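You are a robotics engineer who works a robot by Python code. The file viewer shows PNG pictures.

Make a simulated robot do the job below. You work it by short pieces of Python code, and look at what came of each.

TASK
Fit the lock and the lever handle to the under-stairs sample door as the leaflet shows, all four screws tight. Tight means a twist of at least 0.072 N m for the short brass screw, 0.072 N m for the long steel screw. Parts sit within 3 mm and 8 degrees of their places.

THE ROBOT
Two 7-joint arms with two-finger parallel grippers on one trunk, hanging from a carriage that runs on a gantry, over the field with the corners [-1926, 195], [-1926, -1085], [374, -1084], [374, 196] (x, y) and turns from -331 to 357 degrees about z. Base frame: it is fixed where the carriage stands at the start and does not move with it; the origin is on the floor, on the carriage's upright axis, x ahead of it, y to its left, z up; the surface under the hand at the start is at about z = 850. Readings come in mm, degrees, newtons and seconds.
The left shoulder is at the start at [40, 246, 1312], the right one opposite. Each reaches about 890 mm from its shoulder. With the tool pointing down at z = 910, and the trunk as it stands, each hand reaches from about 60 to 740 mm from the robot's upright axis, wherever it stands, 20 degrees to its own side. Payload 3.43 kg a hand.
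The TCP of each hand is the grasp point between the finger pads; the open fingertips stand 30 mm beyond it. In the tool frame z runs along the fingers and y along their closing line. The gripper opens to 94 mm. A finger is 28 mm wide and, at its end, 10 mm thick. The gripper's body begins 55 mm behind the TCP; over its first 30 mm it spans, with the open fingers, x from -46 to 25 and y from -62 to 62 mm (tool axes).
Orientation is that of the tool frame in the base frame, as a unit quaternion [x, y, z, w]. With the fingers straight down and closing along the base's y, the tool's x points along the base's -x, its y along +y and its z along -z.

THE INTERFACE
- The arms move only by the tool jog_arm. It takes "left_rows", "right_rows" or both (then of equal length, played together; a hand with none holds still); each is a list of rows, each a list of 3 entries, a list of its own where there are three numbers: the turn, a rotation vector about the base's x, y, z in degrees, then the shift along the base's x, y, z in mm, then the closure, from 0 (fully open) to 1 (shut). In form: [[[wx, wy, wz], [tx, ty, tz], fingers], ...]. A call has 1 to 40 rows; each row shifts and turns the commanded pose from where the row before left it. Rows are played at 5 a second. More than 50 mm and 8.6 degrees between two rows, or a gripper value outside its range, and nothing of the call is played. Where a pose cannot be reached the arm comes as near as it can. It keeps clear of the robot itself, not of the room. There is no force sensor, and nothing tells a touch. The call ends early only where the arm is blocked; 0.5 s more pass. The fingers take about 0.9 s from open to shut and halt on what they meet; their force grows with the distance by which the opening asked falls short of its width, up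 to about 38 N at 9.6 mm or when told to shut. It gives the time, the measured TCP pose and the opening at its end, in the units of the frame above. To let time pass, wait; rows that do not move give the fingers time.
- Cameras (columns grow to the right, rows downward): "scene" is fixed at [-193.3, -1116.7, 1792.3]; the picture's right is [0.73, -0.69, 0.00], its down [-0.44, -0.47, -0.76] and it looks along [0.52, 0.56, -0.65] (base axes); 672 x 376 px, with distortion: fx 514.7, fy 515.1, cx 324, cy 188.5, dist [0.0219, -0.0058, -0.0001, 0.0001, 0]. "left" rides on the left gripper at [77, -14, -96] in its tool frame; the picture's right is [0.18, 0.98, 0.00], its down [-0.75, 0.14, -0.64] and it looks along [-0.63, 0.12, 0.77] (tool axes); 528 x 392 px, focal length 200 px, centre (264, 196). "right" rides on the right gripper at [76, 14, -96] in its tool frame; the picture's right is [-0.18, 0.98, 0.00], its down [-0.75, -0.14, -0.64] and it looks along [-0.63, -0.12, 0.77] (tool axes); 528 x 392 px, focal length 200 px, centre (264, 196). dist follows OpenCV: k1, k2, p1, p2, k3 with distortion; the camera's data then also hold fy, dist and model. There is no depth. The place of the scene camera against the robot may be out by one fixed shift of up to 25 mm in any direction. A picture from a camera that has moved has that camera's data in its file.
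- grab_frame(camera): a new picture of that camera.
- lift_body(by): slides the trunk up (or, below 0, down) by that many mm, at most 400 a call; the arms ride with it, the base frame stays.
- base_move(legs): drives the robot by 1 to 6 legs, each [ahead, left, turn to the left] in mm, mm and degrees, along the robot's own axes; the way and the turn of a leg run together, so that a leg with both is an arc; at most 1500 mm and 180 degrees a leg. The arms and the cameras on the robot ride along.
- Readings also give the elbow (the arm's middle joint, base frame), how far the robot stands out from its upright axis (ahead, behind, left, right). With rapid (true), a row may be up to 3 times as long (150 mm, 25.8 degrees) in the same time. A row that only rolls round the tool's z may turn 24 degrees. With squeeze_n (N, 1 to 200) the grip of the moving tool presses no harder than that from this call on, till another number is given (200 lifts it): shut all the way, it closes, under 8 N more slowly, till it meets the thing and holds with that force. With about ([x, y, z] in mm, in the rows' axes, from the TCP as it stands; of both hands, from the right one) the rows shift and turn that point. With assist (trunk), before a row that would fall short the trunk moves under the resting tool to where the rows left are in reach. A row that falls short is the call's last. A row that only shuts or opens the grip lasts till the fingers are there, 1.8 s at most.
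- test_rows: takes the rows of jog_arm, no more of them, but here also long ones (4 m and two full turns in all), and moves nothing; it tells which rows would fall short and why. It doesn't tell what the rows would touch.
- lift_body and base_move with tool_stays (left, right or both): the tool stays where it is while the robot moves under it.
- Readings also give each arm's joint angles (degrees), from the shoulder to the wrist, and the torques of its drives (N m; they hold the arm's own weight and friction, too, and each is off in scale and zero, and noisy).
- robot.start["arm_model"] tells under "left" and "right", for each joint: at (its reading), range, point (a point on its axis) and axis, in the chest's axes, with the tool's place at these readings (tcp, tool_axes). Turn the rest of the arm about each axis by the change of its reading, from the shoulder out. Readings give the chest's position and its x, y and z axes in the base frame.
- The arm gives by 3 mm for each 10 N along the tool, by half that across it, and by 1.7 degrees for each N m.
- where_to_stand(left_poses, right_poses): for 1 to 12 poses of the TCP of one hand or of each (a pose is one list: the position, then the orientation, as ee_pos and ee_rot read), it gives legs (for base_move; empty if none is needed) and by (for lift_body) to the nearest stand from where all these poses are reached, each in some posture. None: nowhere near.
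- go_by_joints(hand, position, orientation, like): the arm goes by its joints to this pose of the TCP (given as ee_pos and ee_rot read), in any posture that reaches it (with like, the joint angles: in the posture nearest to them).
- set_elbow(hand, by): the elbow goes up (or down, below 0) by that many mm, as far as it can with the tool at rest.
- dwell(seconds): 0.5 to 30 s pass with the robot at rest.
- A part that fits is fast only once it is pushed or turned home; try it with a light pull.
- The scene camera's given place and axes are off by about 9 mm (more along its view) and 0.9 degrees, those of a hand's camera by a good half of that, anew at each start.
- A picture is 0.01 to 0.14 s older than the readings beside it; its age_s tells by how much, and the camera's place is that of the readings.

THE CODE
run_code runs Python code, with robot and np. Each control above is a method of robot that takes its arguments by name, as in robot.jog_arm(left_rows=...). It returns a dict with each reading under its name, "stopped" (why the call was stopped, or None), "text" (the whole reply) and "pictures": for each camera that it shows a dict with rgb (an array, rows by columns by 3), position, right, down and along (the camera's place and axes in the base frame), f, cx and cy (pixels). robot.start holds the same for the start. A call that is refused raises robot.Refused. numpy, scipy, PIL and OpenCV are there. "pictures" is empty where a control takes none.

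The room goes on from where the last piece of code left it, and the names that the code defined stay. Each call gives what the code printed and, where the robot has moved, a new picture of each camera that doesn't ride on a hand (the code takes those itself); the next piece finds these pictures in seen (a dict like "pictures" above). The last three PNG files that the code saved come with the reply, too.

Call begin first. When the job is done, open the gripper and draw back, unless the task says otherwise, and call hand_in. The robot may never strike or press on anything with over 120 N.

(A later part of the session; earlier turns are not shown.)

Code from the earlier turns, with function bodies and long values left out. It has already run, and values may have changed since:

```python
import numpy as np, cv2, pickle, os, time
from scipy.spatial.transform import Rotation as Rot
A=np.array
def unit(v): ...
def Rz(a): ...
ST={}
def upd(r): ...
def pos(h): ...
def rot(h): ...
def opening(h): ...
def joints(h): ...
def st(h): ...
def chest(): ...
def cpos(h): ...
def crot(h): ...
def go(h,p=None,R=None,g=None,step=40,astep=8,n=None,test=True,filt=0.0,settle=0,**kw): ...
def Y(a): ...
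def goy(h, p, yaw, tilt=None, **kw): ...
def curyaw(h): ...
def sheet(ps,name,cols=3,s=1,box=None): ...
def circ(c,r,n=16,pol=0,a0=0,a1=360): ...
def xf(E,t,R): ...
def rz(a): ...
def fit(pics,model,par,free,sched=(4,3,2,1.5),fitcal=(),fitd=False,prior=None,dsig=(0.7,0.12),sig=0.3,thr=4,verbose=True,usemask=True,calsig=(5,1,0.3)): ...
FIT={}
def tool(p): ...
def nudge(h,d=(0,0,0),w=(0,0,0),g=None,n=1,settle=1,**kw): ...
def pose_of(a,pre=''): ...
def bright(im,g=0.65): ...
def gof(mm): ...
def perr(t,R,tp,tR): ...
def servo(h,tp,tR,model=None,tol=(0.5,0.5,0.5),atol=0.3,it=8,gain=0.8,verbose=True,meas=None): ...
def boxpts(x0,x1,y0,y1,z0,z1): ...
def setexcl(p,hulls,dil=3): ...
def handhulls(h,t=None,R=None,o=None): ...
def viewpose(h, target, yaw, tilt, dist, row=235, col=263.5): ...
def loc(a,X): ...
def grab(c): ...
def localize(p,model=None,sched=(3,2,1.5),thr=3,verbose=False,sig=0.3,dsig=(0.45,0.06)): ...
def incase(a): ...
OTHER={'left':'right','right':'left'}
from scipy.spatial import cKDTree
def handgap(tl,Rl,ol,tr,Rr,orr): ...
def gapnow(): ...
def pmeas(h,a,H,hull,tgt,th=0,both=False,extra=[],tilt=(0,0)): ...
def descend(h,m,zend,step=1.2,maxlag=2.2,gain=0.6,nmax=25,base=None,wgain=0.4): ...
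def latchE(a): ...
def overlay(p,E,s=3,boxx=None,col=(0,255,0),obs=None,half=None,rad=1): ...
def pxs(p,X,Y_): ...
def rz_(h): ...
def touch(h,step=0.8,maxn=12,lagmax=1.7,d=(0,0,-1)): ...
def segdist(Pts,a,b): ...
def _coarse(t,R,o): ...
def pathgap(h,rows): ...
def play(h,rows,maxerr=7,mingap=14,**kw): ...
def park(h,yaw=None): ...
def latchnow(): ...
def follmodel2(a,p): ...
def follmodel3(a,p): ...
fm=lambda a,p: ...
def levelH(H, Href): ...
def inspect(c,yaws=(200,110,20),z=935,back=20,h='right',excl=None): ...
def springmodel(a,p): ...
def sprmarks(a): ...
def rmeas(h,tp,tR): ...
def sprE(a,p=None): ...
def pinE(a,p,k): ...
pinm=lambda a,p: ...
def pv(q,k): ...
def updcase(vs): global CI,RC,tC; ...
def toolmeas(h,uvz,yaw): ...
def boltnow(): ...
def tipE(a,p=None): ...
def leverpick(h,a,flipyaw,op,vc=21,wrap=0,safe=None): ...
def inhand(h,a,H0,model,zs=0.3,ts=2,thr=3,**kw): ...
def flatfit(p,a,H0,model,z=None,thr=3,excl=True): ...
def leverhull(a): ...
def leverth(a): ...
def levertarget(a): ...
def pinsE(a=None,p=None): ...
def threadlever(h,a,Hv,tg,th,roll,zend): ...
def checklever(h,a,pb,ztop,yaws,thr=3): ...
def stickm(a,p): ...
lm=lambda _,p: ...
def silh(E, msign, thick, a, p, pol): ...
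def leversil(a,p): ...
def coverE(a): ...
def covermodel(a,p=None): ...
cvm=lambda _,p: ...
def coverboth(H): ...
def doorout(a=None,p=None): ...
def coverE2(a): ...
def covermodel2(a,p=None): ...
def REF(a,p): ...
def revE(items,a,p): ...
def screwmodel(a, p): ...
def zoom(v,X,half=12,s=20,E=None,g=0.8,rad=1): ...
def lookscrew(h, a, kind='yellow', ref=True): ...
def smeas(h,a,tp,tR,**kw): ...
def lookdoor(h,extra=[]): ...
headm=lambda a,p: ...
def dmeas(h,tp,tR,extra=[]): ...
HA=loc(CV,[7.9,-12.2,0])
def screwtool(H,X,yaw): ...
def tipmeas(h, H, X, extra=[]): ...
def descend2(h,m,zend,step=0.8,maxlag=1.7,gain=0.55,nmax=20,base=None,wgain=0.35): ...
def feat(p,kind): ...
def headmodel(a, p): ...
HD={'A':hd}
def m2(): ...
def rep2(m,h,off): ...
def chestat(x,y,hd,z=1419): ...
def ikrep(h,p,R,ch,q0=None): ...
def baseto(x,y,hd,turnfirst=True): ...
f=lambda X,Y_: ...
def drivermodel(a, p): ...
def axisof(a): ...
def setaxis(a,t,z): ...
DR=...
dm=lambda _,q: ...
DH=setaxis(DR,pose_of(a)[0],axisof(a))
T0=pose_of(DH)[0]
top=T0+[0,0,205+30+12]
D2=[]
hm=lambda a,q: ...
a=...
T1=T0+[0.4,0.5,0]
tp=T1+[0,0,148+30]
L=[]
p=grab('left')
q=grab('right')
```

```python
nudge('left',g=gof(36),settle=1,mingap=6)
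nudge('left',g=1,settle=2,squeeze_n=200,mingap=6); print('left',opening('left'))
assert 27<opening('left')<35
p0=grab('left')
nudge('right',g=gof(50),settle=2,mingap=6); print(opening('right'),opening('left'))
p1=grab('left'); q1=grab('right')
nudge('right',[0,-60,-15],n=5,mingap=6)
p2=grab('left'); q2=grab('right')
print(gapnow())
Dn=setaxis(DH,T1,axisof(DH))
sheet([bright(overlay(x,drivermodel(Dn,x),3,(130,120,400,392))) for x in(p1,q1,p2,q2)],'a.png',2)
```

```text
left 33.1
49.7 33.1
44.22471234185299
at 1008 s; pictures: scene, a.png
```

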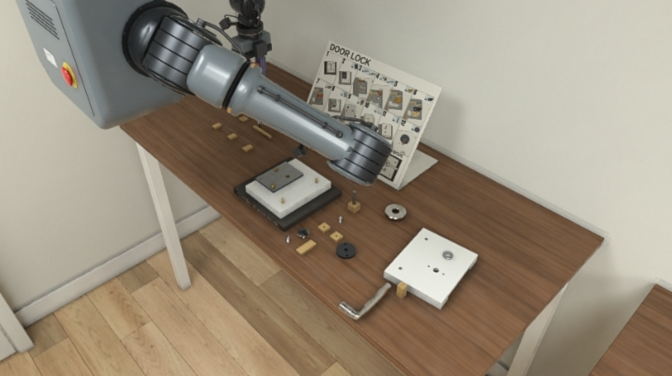

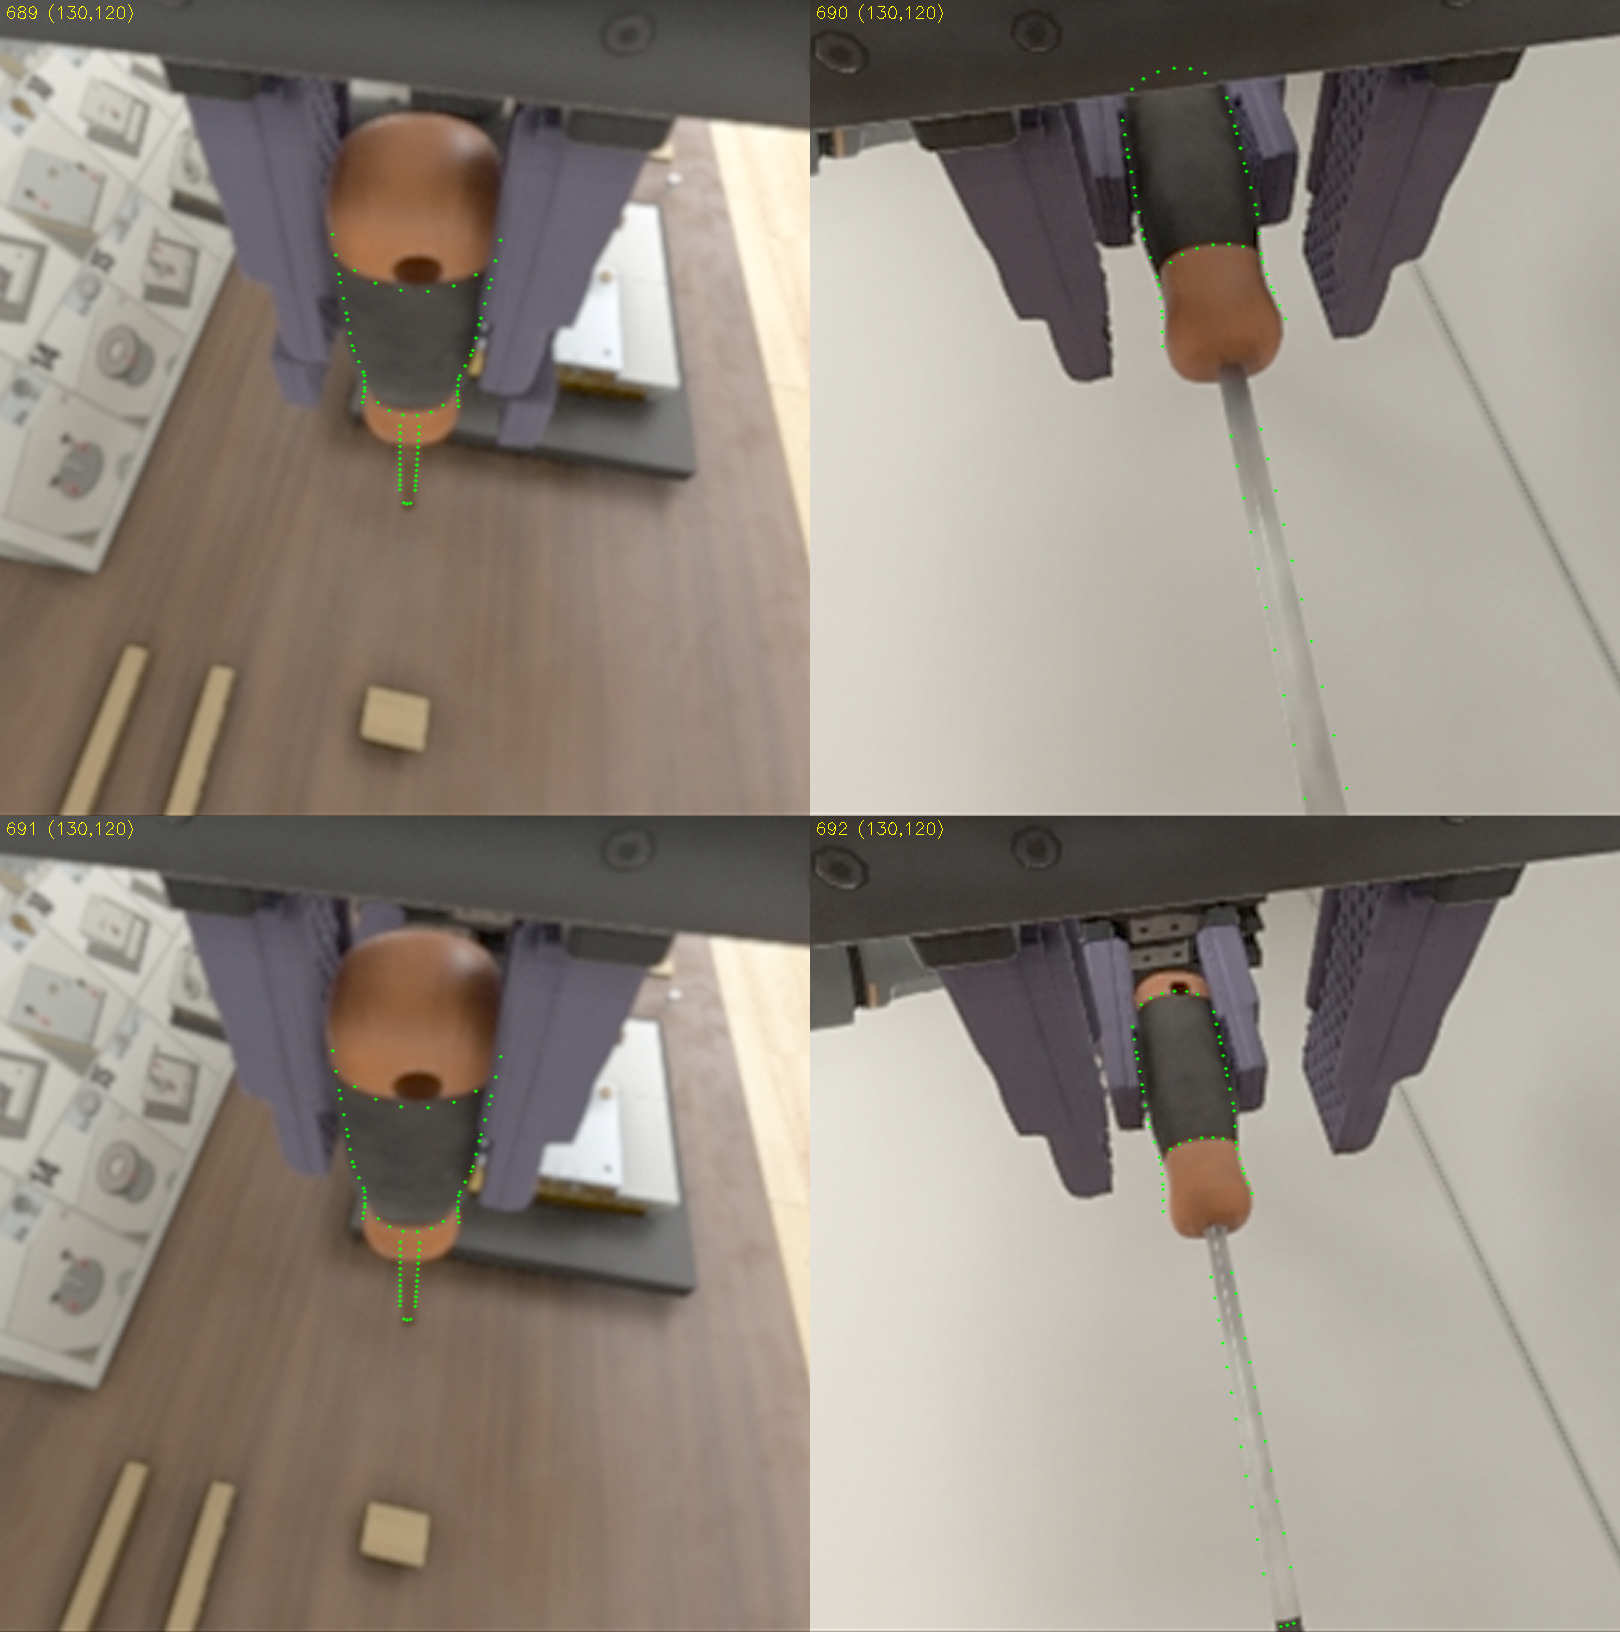

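```python
src='''
LOAD={'left':None,'right':None}
def drivercloud(L=178):
    P_=[[0,0,L-s] for s in range(0,100,8)]
    for s in range(100,150,8): P_+=[[16*np.cos(a),16*np.sin(a),L-s] for a in np.arange(8)*np.pi/4]
    return A(P_,float)
def _coarse2(h,t,R,o):
    c=_coarse(t,R,o)
    return c if LOAD[h] is None else np.vstack([c,LOAD[h]@R.T+t])
def pathgap(h,rows):
    o=OTHER[h]; Ro=rot(o).as_matrix(); C=_coarse2(o,pos(o),Ro,opening(o)); tr=cKDTree(C); el=A(ST[o+'_elbow']); wr=pos(o)-Ro[:,2]*265
    p,R=cpos(h),crot(h); out=[]
    def g(p,R,op):
        if np.linalg.norm(p-pos(o))>620: return 999
        M=R.as_matrix(); c=_coarse2(h,p,M,op); return min(tr.query(c)[0].min(),segdist(c,el,wr)-55,segdist(C,A(ST[h+'_elbow']),p-M[:,2]*265)-55)
    out.append(g(p,R,opening(h))); acc=0
    for i,(w,t,gg) in enumerate(rows):
        p=p+A(t); R=Rot.from_rotvec(np.radians(w))*R; acc+=np.linalg.norm(t)+3*np.linalg.norm(w)
        if acc>15 or i==len(rows)-1: out.append(g(p,R,max(opening(h),94*(1-gg)))); acc=0
    return out
def gap2(tl,Rl,tr,Rr,orr=94):
    return cKDTree(_coarse2('left',A(tl),Rl,33)).query(_coarse2('right',A(tr),Rr,orr))[0].min()
def obsplan(X,yaw,tilt,dist,row,col=263.5):
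    vp,vR=viewpose('right',X,yaw,tilt,dist,row,col); M=vR.as_matrix()
    g=min(gap2(A(X)+[0,0,178+dz],Y(a).as_matrix(),vp,M) for a in range(0,360,45) for dz in(-8,10))
    return vp,vR,g,_coarse(vp,M,94)[:,2].min()
'''
open('lib31.py','w').write(src); exec(src)
LOAD['left']=drivercloud()
XA=pose_of(HD['A'])[0]+[0,0,3.5]; XB=pose_of(HD['B'])[0]+[0,0,3.5]
for X in (XA,XB):
  for yaw in (90,120):
    for tilt,dist,row in ((50,190,310),(60,165,330),(65,155,345),(70,150,360)):
        vp,vR,g,zm=obsplan(X,yaw,tilt,dist,row); print(yaw,tilt,dist,row,vp,'gap %.0f zmin %.0f'%(g,zm),ikrep('right',vp,vR,chest()))
```

```text
90 50 190 310 [ 501.13 -229.16  999.69] gap 15 zmin 967 e 0.0 q [41, 55, -75, 114, -39, 3, 39] elbow [ 332. -649. 1254.]
90 60 165 330 [ 503.84 -216.85  993.45] gap 20 zmin 940 e 0.0 q [37, 54, -74, 109, -32, 13, 34] elbow [ 322. -645. 1238.]
90 65 155 345 [ 505.33 -212.18  994.49] gap 18 zmin 931 e 0.0 q [35, 53, -74, 106, -29, 18, 32] elbow [ 320. -642. 1232.]
90 70 150 360 [ 506.58 -212.79  997.15] gap 17 zmin 924 e 0.0 q [34, 53, -74, 104, -26, 23, 31] elbow [ 316. -642. 1229.]
120 50 190 310 [ 519.95 -219.34  999.69] gap 14 zmin 967 e 0.0 q [65, 41, -95, 95, -52, 27, 22] elbow [ 433. -588. 1295.]
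120 60 165 330 [ 516.14 -207.31  993.45] gap 19 zmin 940 e 0.0 q [61, 39, -94, 89, -50, 36, 18] elbow [ 429. -579. 1273.]
120 65 155 345 [ 515.1  -202.53  994.49] gap 19 zmin 931 e 0.0 q [59, 38, -93, 86, -49, 41, 16] elbow [ 428. -574. 1265.]
120 70 150 360 [ 516.48 -202.42  997.15] gap 17 zmin 924 e 0.0 q [58, 37, -93, 83, -49, 47, 15] elbow [ 428. -570. 1260.]
90 50 190 310 [ 447.26 -282.31  999.35] gap 15 zmin 967 e 0.0 q [33, 67, -73, 121, -36, 5, 34] elbow [ 277. -688. 1284.]
90 60 165 330 [ 449.97 -270.    993.11] gap 20 zmin 940 e 0.0 q [30, 65, -73, 116, -29, 15, 30] elbow [ 273. -683. 1270.]
90 65 155 345 [ 451.46 -265.33  994.15] gap 18 zmin 931 e 0.0 q [29, 64, -73, 114, -26, 21, 28] elbow [ 272. -680. 1264.]
90 70 150 360 [ 452.71 -265.94  996.82] gap 17 zmin 924 e 0.0 q [28, 64, -74, 111, -24, 27, 28] elbow [ 270. -679. 1260.]
120 50 190 310 [ 466.08 -272.49  999.35] gap 14 zmin 967 e 0.0 q [61, 52, -94, 106, -53, 24, 18] elbow [ 383. -639. 1299.]
120 60 165 330 [ 462.27 -260.46  993.11] gap 19 zmin 940 e 0.0 q [57, 50, -92, 100, -51, 34, 14] elbow [ 382. -631. 1280.]
120 65 155 345 [ 461.23 -255.67  994.15] gap 19 zmin 931 e 0.0 q [55, 49, -92, 97, -50, 39, 13] elbow [ 382. -626. 1272.]
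120 70 150 360 [ 462.61 -255.57  996.82] gap 17 zmin 924 e 0.0 q [55, 48, -92, 94, -50, 45, 11] elbow [ 383. -622. 1267.]
at 1008 s; pictures: none, as the robot has not moved
```

```python
vp,vR,g,zm=obsplan(XA,90,60,175,330); print(vp,g,zm)
go('right',cpos('right')+[0,-80,0],g=0,step=25)
go('right',vp+[0,-130,30],vR,filt=0.6,step=30)
st('right')
go('left',[XA[0],XA[1],1140],step=25,filt=0.5)
go('left',XA+[0,0,178+14],Y(-90),step=15,settle=1)
st('left')
go('right',vp,vR,step=20,settle=1); st('right')
p=grab('left'); q=grab('right')
sheet([bright(overlay(x,REF({},x),2),0.8) for x in(p,q)],'a.png',1)
```

```text
[ 503.72 -225.95  997.59] 20.25439368181013 944.1550796992677
right pos [ 503.8 -356.3 1028.1] yaw 89.9 z [0.002, 0.866, -0.5] open 93.9 j [62.8, 72.5, -102.5, 109.8, -23.4, 31.8, 35.0] t 1010.4
left pos [ 493.2 -189.8 1098.8] yaw -90.0 z [0.0, 0.0, -1.0] open 33.1 j [106.5, -1.1, -114.3, 109.0, -61.6, 8.0, 109.6] t 1013.5
right pos [ 505.2 -227.6  999.2] yaw 89.8 z [0.003, 0.866, -0.5] open 93.9 j [58.4, 56.0, -102.5, 110.0, -16.4, 16.1, 41.5] t 1015.4
at 1015 s; pictures: scene, a.png
```

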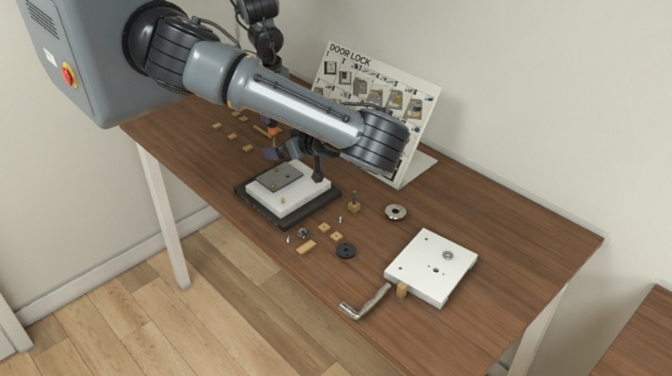

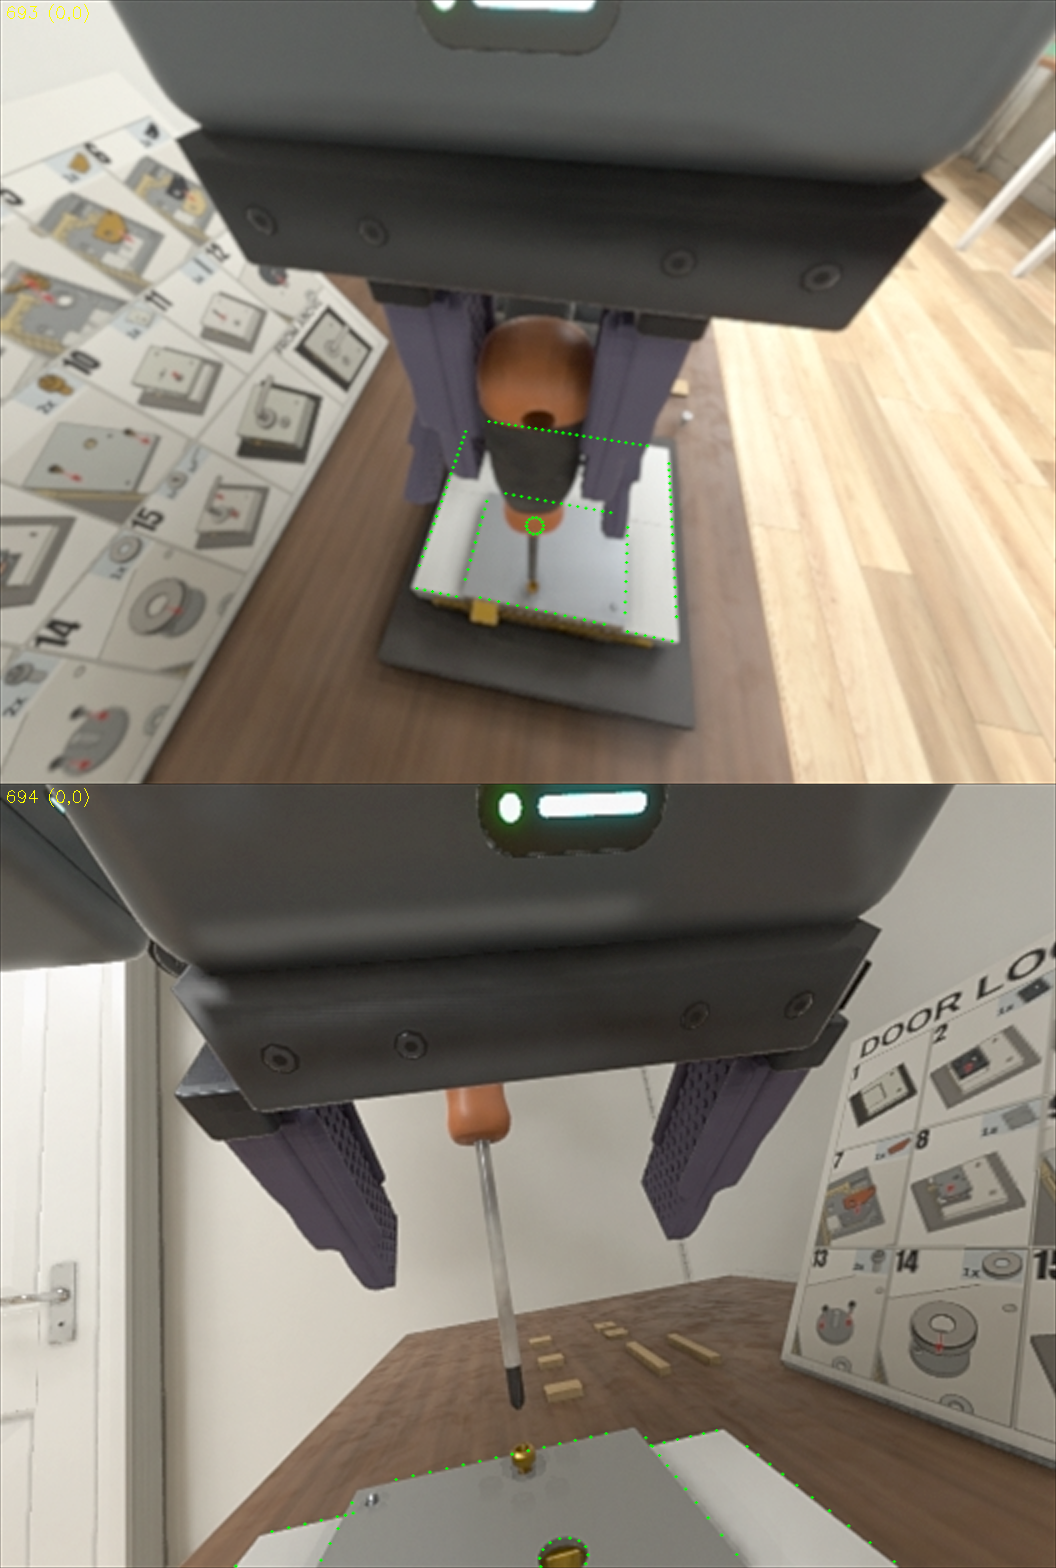

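```python
src='''
def drvhull(t,R,L=178): return [xf(boxpts(-18,18,-18,18,-30,L-98),t,R),xf(boxpts(-4,4,-4,4,L-100,L+1),t,R)]
def lookL(extra=[]):
    p=grab('left'); t,R=tool(p); tq,Rq=pos('right'),rot('right').as_matrix()
    setexcl(p,handhulls('left',t,R)[:4]+drvhull(t,R)+handhulls('right')+extra,1); localize(p,sched=(2.5,1.5),dsig=(0.6,0.08)); p.pop('excl'); return p
def lookR(t,R,extra=[]):
    q=grab('right'); setexcl(q,drvhull(t,R)+extra,1); localize(q,sched=(3,2,1.5),dsig=(0.6,0.08)); q.pop('excl'); return q
def tipE2(a,q):
    # origin at the tip
    it=[('side',a['ta'],0.8,a['tb'],3.6,2),('side',a['tc'],5,a['td'],13,4),('near',3.04,14.6,45,3)]
    E=revE(it,a,q); t,R=pose_of(a); c=unit(A(q['position'])-t); s=unit(np.cross(c,R[:,2]))
    return np.vstack([E,np.r_[t+R[:,2]*a.get('t0',0),s,0][None]])
def drvpose(h,t,R): 
    return setaxis(dict(DR,**h),t+R@A([h['hx'],h['hy'],h['hz']]),R@unit([-np.radians(h['ax']),-np.radians(h['ay']),-1]))
def heldmodel(h,q):
    a=drvpose(h,*q['Lt'])
    return np.vstack([tipE2(a,q),revE([('side',3.04,18,3.04,96,8),('side',13.3,107,12.7,112,2)],a,q)])
'''
open('lib32.py','w').write(src); exec(src)
PR=[]
for yaw in (-40,-130,-220,-310,-355):
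    goy('left',None,yaw,astep=20,settle=1,mingap=10)
    p=lookL(); q=lookR(*tool(p)); q['Lt']=tool(p); p['Lt']=tool(p); PR.append((p,q))
    print(yaw,p['loc'],p['d'],q['loc'],q['d'],tool(p)[0]+tool(p)[1]@A([0,0,178])-XA,joints('left'))
HL=dict(hx=0,hy=0,hz=178,ax=0,ay=0,ta=1.0,tb=2.3,tc=2.6,td=3.0,t0=0)
sheet([zoom(q,XA+[0,0,12],35,7,E=heldmodel(HL,q)) for p,q in PR]+[zoom(p,XA+[0,0,12],17.5,14,E=heldmodel(HL,p)[:16]) if 0 else zoom(p,XA+[0,0,12],35,7) for p,q in PR[:1]],'a.png',3)
```

```text
-40 (86, 0.19, [0.35, 0.32, 0.33]) [ 1.33 -0.96 -1.38  0.04 -0.06 -0.12] (54, 0.17, [0.2, 0.23, 0.18]) [ 0.27 -0.78  0.16  0.1   0.06 -0.12] [ 2.49 -1.08 12.06] [ 101.4    0.6 -109.7  108.1  -68.     4.9  157.4]
-130 (62, 0.21, [0.36, 0.32, 0.32]) [ 0.81 -1.1  -0.82  0.01 -0.01  0.04] (56, 0.2, [0.2, 0.23, 0.18]) [ 0.27 -0.83  0.15  0.11  0.05 -0.14] [ 2.29 -0.8  13.02] [ 111.4   -3.3 -119.1  110.1  -54.7   10.2   72. ]
-220 (53, 0.31, [0.34, 0.35, 0.36]) [ 0.6  -0.07 -1.11 -0.02 -0.02 -0.08] (55, 0.17, [0.2, 0.23, 0.18]) [ 0.22 -0.81  0.2   0.09  0.04 -0.13] [ 1.84 -1.7  12.83] [ 119.4   -8.6 -127.   111.   -42.1   13.9  -13.1]
-310 (47, 0.13, [0.35, 0.35, 0.3]) [ 0.38 -2.08 -0.99 -0.1  -0.08  0.01] (57, 0.17, [0.2, 0.22, 0.18]) [ 0.18 -0.78  0.16  0.1   0.04 -0.14] [ 1.61 -0.43 11.89] [ 119.6   -8.6 -127.2  111.1  -41.8   14.1 -103. ]
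-355 (65, 0.21, [0.33, 0.35, 0.29]) [-0.13 -0.75 -1.7  -0.03  0.    0.  ] (57, 0.17, [0.2, 0.22, 0.18]) [ 0.19 -0.77  0.16  0.1   0.04 -0.14] [ 2.13 -0.72 12.78] [ 120.    -8.8 -127.4  111.2  -41.3   14.5 -147.9]
at 1022 s; pictures: scene, a.png
```

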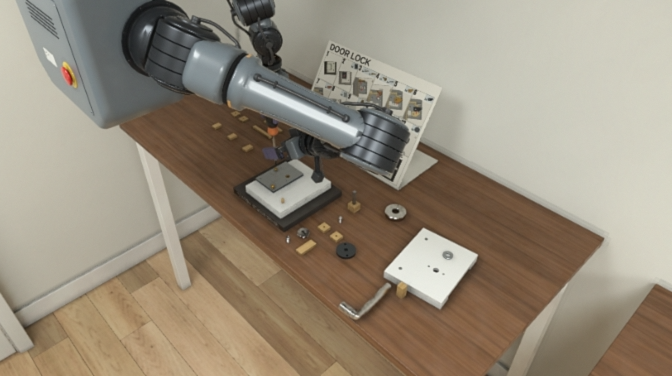

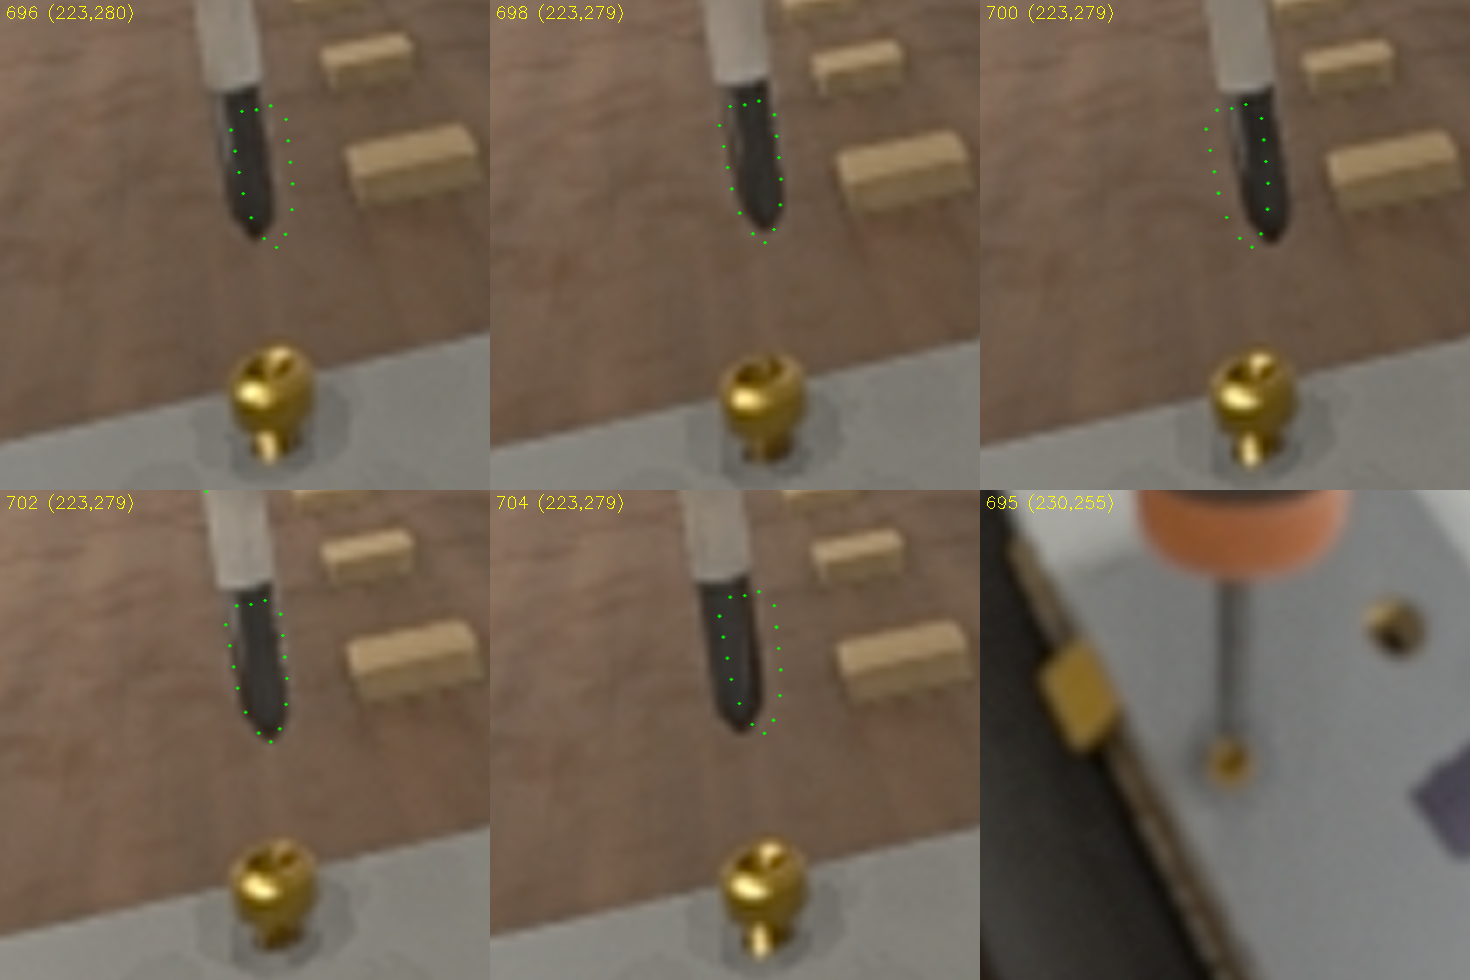

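```python
qs=[q for p,q in PR]
HL=dict(hx=1.5,hy=1.2,hz=177,ax=0.3,ay=0.3,ta=1.0,tb=2.3,tc=2.6,td=3.0,t0=0)
HL=fit(qs,heldmodel,HL,['hx','hy','hz','ax','ay'],sched=(4,3,2),thr=2.5,usemask=False)
HL=fit(qs,heldmodel,HL,['hx','hy','hz','ax','ay','ta','tb','tc','td','t0'],sched=(2,1.5),thr=2.5,usemask=False)
for p,q in PR:
    a=drvpose(HL,*q['Lt']); b=fit([q],lambda a,q:np.vstack([tipE2(a,q),revE([('side',3.04,18,3.04,60,6)],a,q)]),a,['x','z'],sched=(2,1.5),thr=2.5,usemask=False,verbose=False)
    print(pose_of(a)[0]-XA,pose_of(b)[0]-pose_of(a)[0])
sheet([zoom(q,XA+[0,0,12],35,7,E=heldmodel(HL,q)) for p,q in PR]+[zoom(p,XA+[0,0,12],35,7,E=heldmodel(HL,p)) for p,q in PR[:4]],'a.png',3)
```

```text
n 180 med|r| 0.28 hx=1.82(0.06) hy=-1.13(0.07) hz=176.55(0.08) ax=0.10(0.06) ay=-0.28(0.07)
n 180 med|r| 0.25 hx=1.85(0.04) hy=-1.07(0.05) hz=175.95(0.08) ax=0.15(0.05) ay=-0.23(0.06) ta=2.22(0.10) tb=2.62(0.09) tc=2.60(0.08) td=2.71(0.08) t0=-1.16(0.14)
[ 0.39 -0.71 14.11] [0.1  0.   0.22]
[ 2.65  1.3  15.07] [-0.13  0.   -0.51]
[ 3.94 -2.06 14.89] [-0.07  0.   -0.71]
[ 1.25 -2.52 13.96] [0.14 0.   0.18]
[ 0.38 -1.94 14.84] [-0.32  0.    0.08]
at 1022 s; pictures: a.png
```

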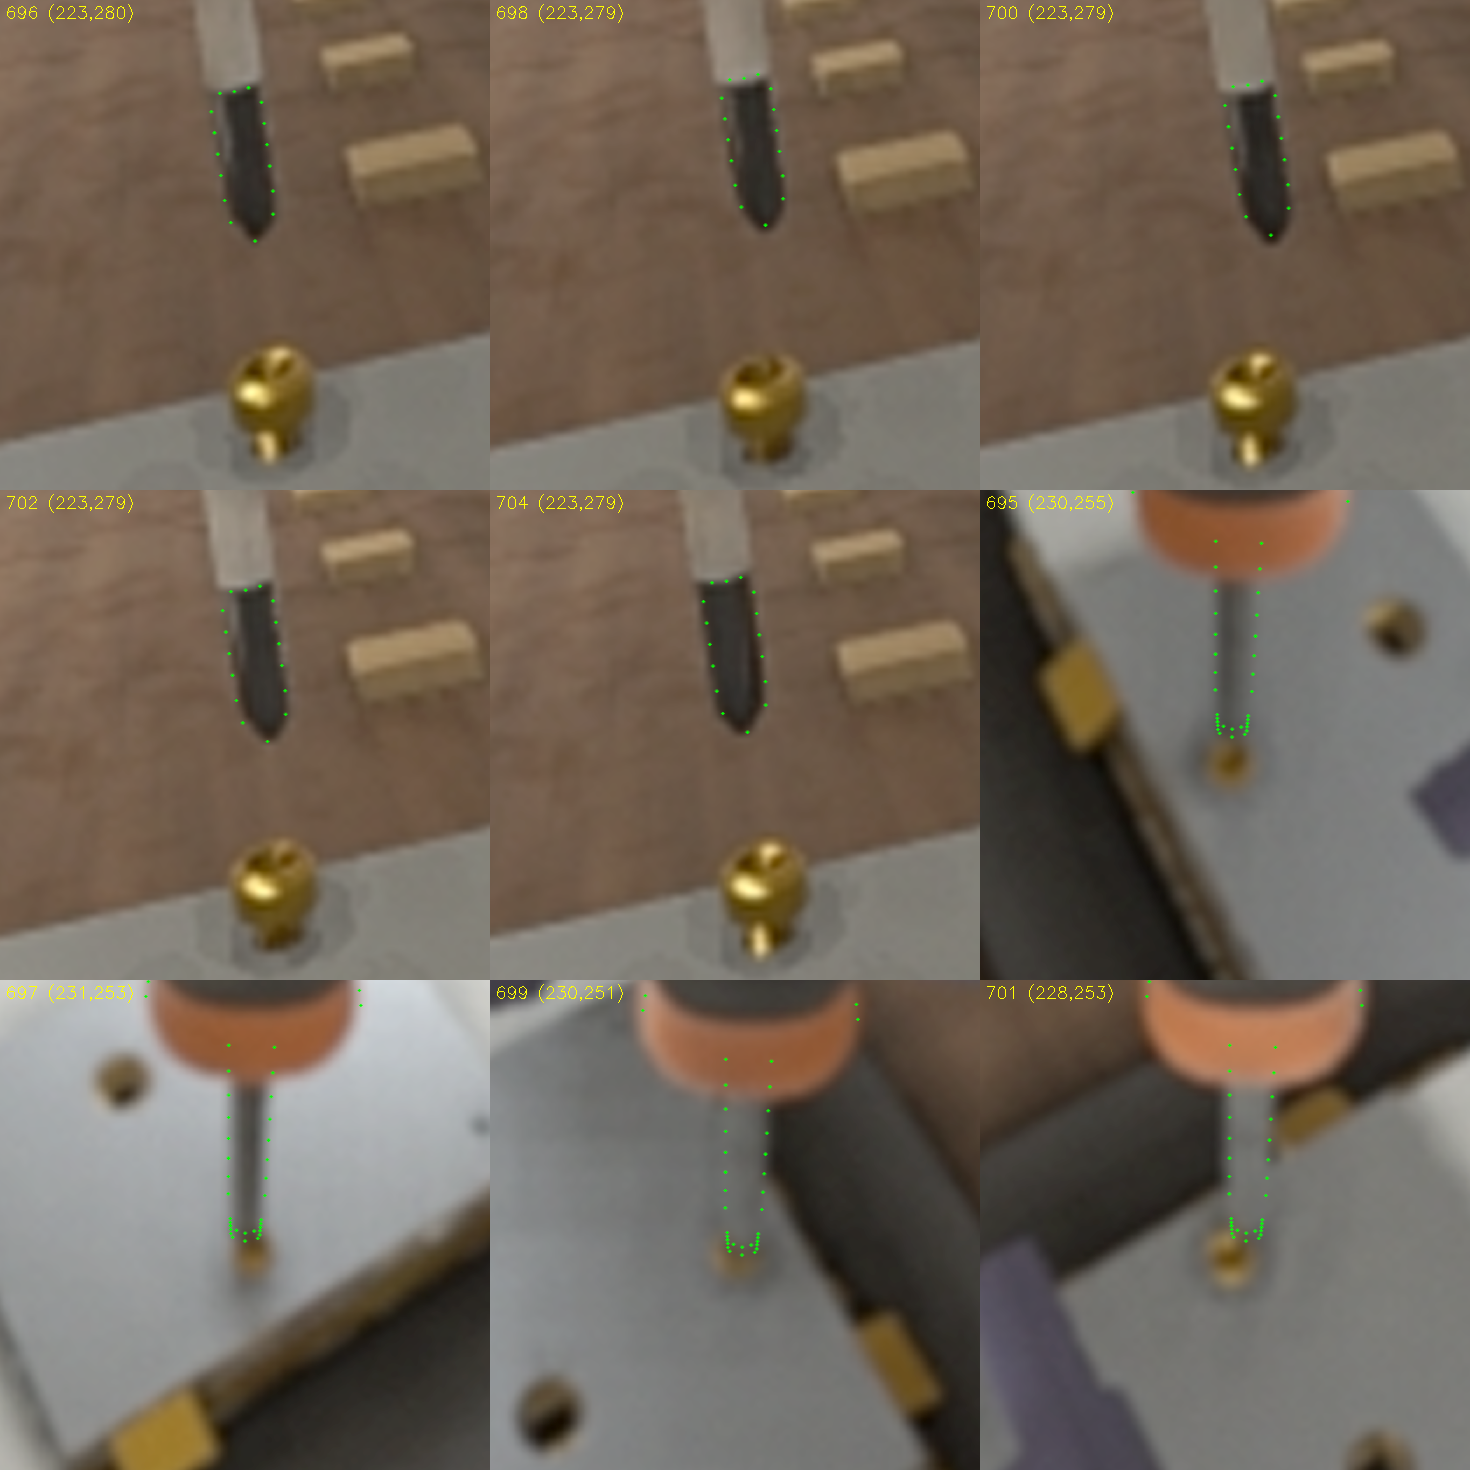

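```python
src='''
def tipvec(): return A([HL['hx'],HL['hy'],HL['hz']-HL['t0']])
def ctip(): return cpos('left')+crot('left').as_matrix()@tipvec()
YAW={'left':None}
def rollrows(dyaw,dz=0,dxy=(0,0),step=8):
    n=int(max(1,np.ceil(abs(dyaw)/step))); R=crot('left'); rows=[]; v=tipvec()
    for i in range(n):
        R2=Rz(dyaw/n)*R; d=R.as_matrix()@v-R2.as_matrix()@v+A([dxy[0],dxy[1],dz])/n
        rows.append([[0,0,dyaw/n],d.tolist(),1.0]); R=R2
    return rows
def roll(dyaw,dz=0,dxy=(0,0),step=8,settle=1,**kw):
    j=joints('left')[6]+dyaw
    assert -168<j<168,j
    return play('left',rollrows(dyaw,dz,dxy,step)+[[[0,0,0],[0,0,0],1.0]]*settle,mingap=10,**kw)
SCR={}
def dmeasure(show=False):
    # tip against the screw's axis; SCR: 'hd' head model, 'z0' plate height, 'kind' colour feature
    p=lookL(SCR.get('extra',[])); t,R=tool(p); q=lookR(t,R,SCR.get('extra',[])); a=drvpose(HL,t,R); hd=SCR['hd']
    top=hd['z']+hd['k']+0.7; s0=max(0.0,top+2.5-a['z'])
    def mdl(a,q):
        it=[('side',3.04,18,3.04,60,6),('near',3.04,14.6,45,5)]
        if s0<10: it.append(('side',a['tc'],max(5,s0),a['td'],13,3))
        return revE(it,a,q)
    b=fit([q],mdl,a,['x','z'],sched=(2.5,1.5),thr=2.5,usemask=False,verbose=False)
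    tip=loc(b,[0,0,HL['t0']]); tl=loc(a,[0,0,HL['t0']])
    feat(q,SCR['kind']); h2=fit([q],SCR['model'],hd,['x','z'],sched=(2,1.5,1.2),thr=2,usemask=False,verbose=False,prior=dict(x=(hd['x'],0.3))); feat(q,None)
    q['drv']=b; q['hd']=h2; SCR['hd']=dict(hd,z=h2['z'])
    c=A([hd['x'],hd['y'],SCR['z0']])
    r=dict(p=p,q=q,tip=tip-c,tl=tl-c,hz=h2['z']-SCR['z0'],hx=h2['x']-hd['x'],off=tip[2]-ctip()[2],tq=A(ST['left_joint torques']),w=np.degrees(np.cross(R[:,2],[0,0,-1])))
    print(q['id'],'yaw %.0f'%curyaw('left'),'tip',r['tip'],'(L %.2f %.2f)'%(r['tl'][0],r['tl'][2]),'head %.2f (%.2f)'%(r['hz'],r['hx']),'depth %.2f'%(r['hz']+3.5-r['tip'][2]),'off %.1f'%r['off'],'tq',r['tq'][[0,3,6]],'op',opening('left'))
    return r
def dshow(rs,name='a.png',cols=4,half=22,s=9,ov=True):
    ims=[]
    for r in rs:
        q=r['q']; c=A([SCR['hd']['x'],SCR['hd']['y'],SCR['z0']+9])
        ims.append(zoom(q,c,half,s,E=np.vstack([SCR['model'](q['hd'],q),tipE2(q['drv'],q)[-4:]]) if ov else None))
    sheet(ims,name,cols)
def headlow(a,p): return revE([('side',a['R'],0.3,a['R'],a['k'],3),('near',a['R'],0,80,10)],a,p)
def headlow2(a,p):
    t,R=pose_of(a); c=R.T@(A(p['position'])-t); phi=np.degrees(np.arctan2(c[1],c[0]))
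    return np.vstack([revE([('side',a['R'],0.3,a['R'],a['k'],3)],a,p)]+[xf(circ([0,0,0],a['R'],4,pol=1,a0=phi+s0,a1=phi+s1),t,R) for s0,s1 in((-80,-42),(42,80))])
'''
open('lib33.py','w').write(src); exec(src)
SCR.update(hd=dict(HD['A'],R=4.25,k=3),z0=HA[2],kind='sat',model=headlow2)
roll(315,step=8.4)
r=dmeasure()
nudge('left',[-r['tip'][0],-r['tip'][1],9-r['tip'][2]],n=3,mingap=10)
RS=[r]
for k in range(5):
    r=dmeasure(); RS.append(r)
    if np.abs(r['tip'][:2]).max()<0.45: break
    nudge('left',[-0.7*r['tip'][0],-0.7*r['tip'][1],0],mingap=10)
dshow(RS[-2:],cols=2,s=16)
```

```text
706 yaw -40 tip [ 1.14 -1.19 20.57] (L 1.09 20.25) head 3.39 (-0.17) depth -13.68 off -1.0 tq [19.01  0.45  0.27] op 32.9
708 yaw -40 tip [ 0.01 -0.57  9.45] (L -0.27 8.86) head 3.40 (-0.16) depth -2.55 off -0.6 tq [19.09  0.21  0.42] op 32.9
710 yaw -40 tip [-1.38 -0.23  9.34] (L -1.49 9.25) head 3.40 (-0.08) depth -2.45 off -0.7 tq [19.27  0.43  0.31] op 32.9
712 yaw -40 tip [ 0.31 -0.21  9.31] (L 0.17 9.15) head 3.39 (-0.11) depth -2.42 off -0.7 tq [18.55 -0.02  0.31] op 32.9
at 1032 s; pictures: scene, a.png
```

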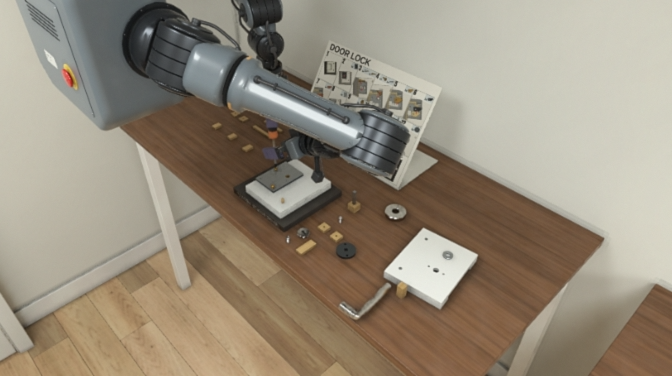

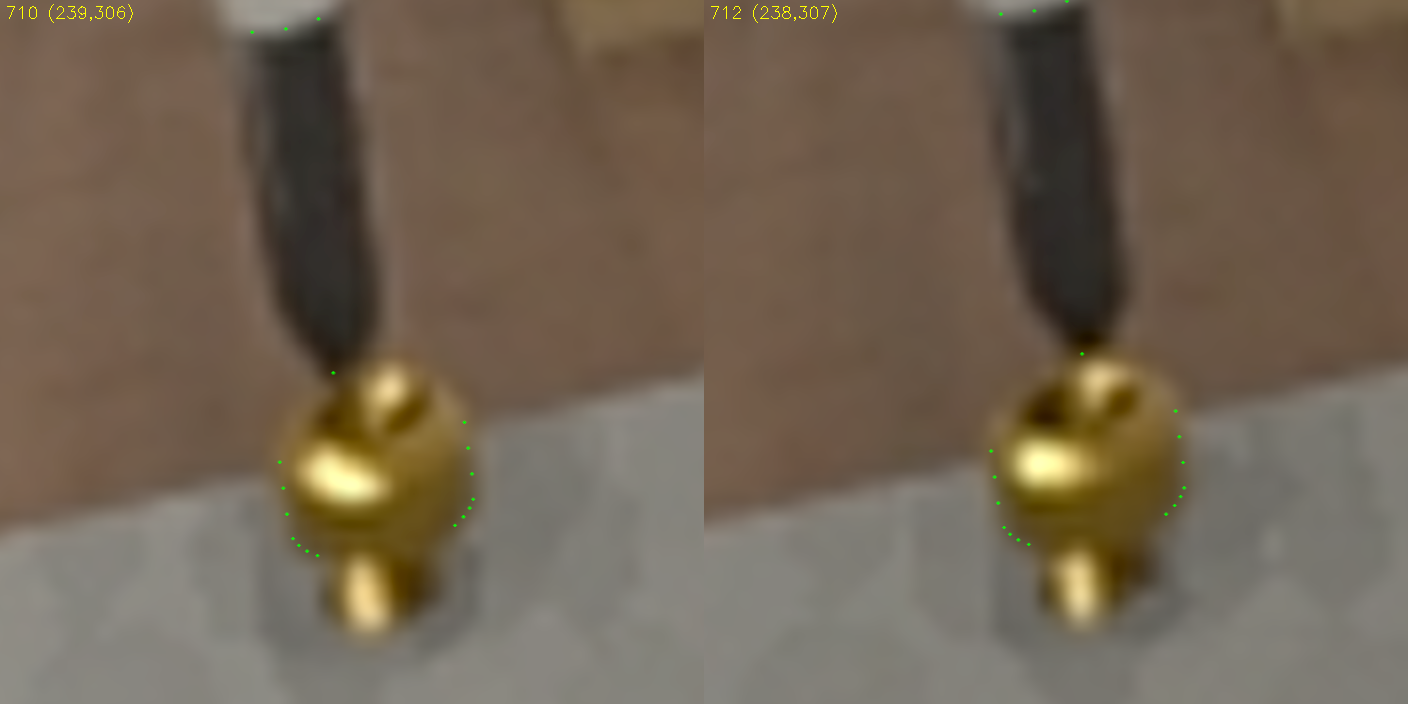

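```python
def tq7(n=4):
    L=[ST['left_joint torques'][6]]
    for k in range(n): upd(robot.dwell(seconds=0.5)); L.append(ST['left_joint torques'][6])
    return L
print('rest',tq7(6))
for k in range(4): roll(-10); print('cw',tq7(5))
for k in range(2): roll(20); print('ccw',tq7(5))
r=dmeasure(); RS=[r]; off0=-0.7
for k in range(10):
    nudge('left',[-0.6*r['tip'][0],-0.6*r['tip'][1],-1.1],mingap=10); r=dmeasure(); RS.append(r)
    if r['off']-off0>2.0: break
dshow(RS[-4:])
```

```text
rest [0.31, 0.35, 0.26, 0.29, 0.33, 0.35, 0.36]
cw [0.37, 0.42, 0.3, 0.31, 0.31, 0.35]
cw [0.29, 0.33, 0.31, 0.35, 0.31, 0.28]
cw [0.36, 0.35, 0.33, 0.32, 0.28, 0.36]
cw [0.31, 0.36, 0.32, 0.32, 0.3, 0.33]
ccw [0.3, 0.34, 0.37, 0.33, 0.34, 0.32]
ccw [0.34, 0.32, 0.31, 0.42, 0.32, 0.31]
714 yaw -40 tip [ 1.29 -0.44  8.49] (L 1.18 8.43) head 3.38 (-0.15) depth -1.61 off -1.5 tq [19.15  0.23  0.31] op 32.9
716 yaw -40 tip [ 0.54 -0.58  8.26] (L 0.32 7.57) head 3.33 (-0.12) depth -1.43 off -0.7 tq [18.69 -0.2   0.31] op 32.9
718 yaw -40 tip [ 0.16 -0.26  5.92] (L 0.15 6.15) head 3.37 (-0.16) depth 0.95 off -1.9 tq [18.64  0.24  0.33] op 32.9
720 yaw -40 tip [-0.22 -0.72  5.49] (L -0.21 5.53) head 3.39 (-0.09) depth 1.40 off -1.2 tq [17.89  0.41  0.33] op 32.9
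722 yaw -40 tip [-0.17 -0.8   5.6 ] (L -0.29 5.06) head 3.35 (-0.08) depth 1.25 off -0.0 tq [18.04  0.69  0.36] op 32.9
724 yaw -40 tip [-0.17 -0.88  5.6 ] (L -0.34 4.91) head 3.41 (-0.10) depth 1.32 off 1.1 tq [17.58  0.76  0.35] op 32.9
726 yaw -40 tip [-0.17 -0.6   5.43] (L -0.31 5.72) head 3.39 (-0.12) depth 1.45 off 2.0 tq [15.08  0.66  0.35] op 32.9
at 1059 s; pictures: scene, a.png
```

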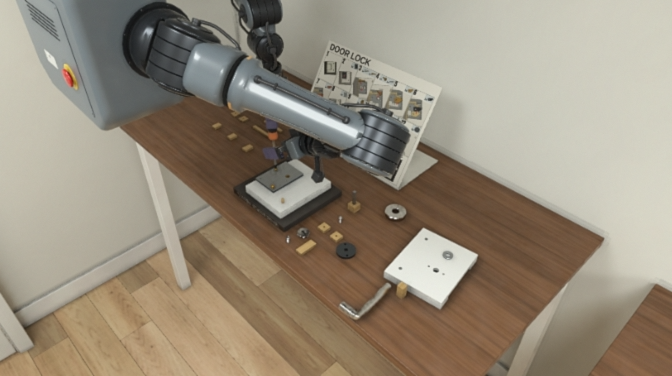

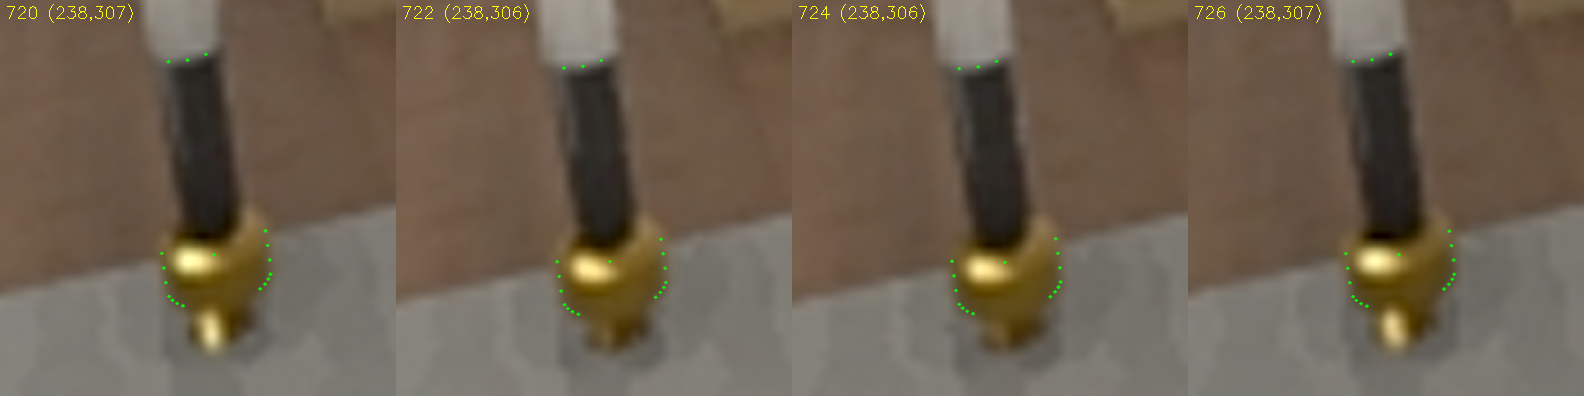

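```python
c=A([SCR['hd']['x'],SCR['hd']['y'],SCR['z0']])
for r in RS: 
    p=r['p']; print(r['tip']-(p['cmd']+p['cmdR']@tipvec()-c),p['cmd']+p['cmdR']@tipvec()-c)
TQ0=0.325
RS=[]
nudge('left',[0,-0.5,0.5],mingap=10)
for k in range(8):
    roll(-15); r=dmeasure(); RS.append(r)
dshow(RS)
```

```text
[ 3.21 -0.96 -1.54] [-1.92  0.52 10.03]
[ 3.23 -1.36 -0.67] [-2.69  0.78  8.93]
[ 3.18 -1.39 -1.91] [-3.02  1.13  7.83]
[ 2.9  -2.   -1.24] [-3.11  1.29  6.73]
[ 2.81 -2.52 -0.03] [-2.98  1.72  5.63]
[ 2.71 -3.08  1.07] [-2.88  2.2   4.53]
[ 2.62 -3.33  2.  ] [-2.78  2.73  3.43]
728 yaw -55 tip [-0.12 -0.44  4.41] (L -0.49 4.44) head 3.39 (-0.06) depth 2.47 off 0.5 tq [17.93  0.59  0.3 ] op 32.9
730 yaw -70 tip [-0.12 -0.15  4.32] (L -0.58 4.19) head 3.35 (-0.10) depth 2.53 off 0.4 tq [17.86  0.49  0.29] op 32.9
732 yaw -85 tip [-0.06  0.04  4.23] (L -0.53 4.37) head 3.25 (-0.06) depth 2.51 off 0.3 tq [17.94  0.67  0.33] op 32.9
734 yaw -100 tip [0.02 0.32 3.98] (L -0.46 4.35) head 3.25 (-0.03) depth 2.77 off 0.1 tq [18.05 -0.3   0.35] op 32.9
736 yaw -115 tip [-0.02  0.36  4.02] (L -0.46 4.65) head 3.26 (-0.07) depth 2.74 off 0.1 tq [17.38 -0.21  0.4 ] op 32.9
738 yaw -130 tip [-0.04  0.41  4.01] (L -0.23 4.69) head 3.22 (-0.11) depth 2.71 off 0.1 tq [16.49 -0.41  0.31] op 32.9
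740 yaw -145 tip [-0.13  0.3   4.01] (L -0.09 4.02) head 3.21 (-0.06) depth 2.70 off 0.1 tq [16.75 -0.53  0.26] op 32.9
742 yaw -160 tip [0.03 0.25 3.98] (L -0.17 4.21) head 3.20 (-0.09) depth 2.72 off 0.0 tq [15.98 -0.55  0.25] op 32.9
at 1066 s; pictures: scene, a.png
```

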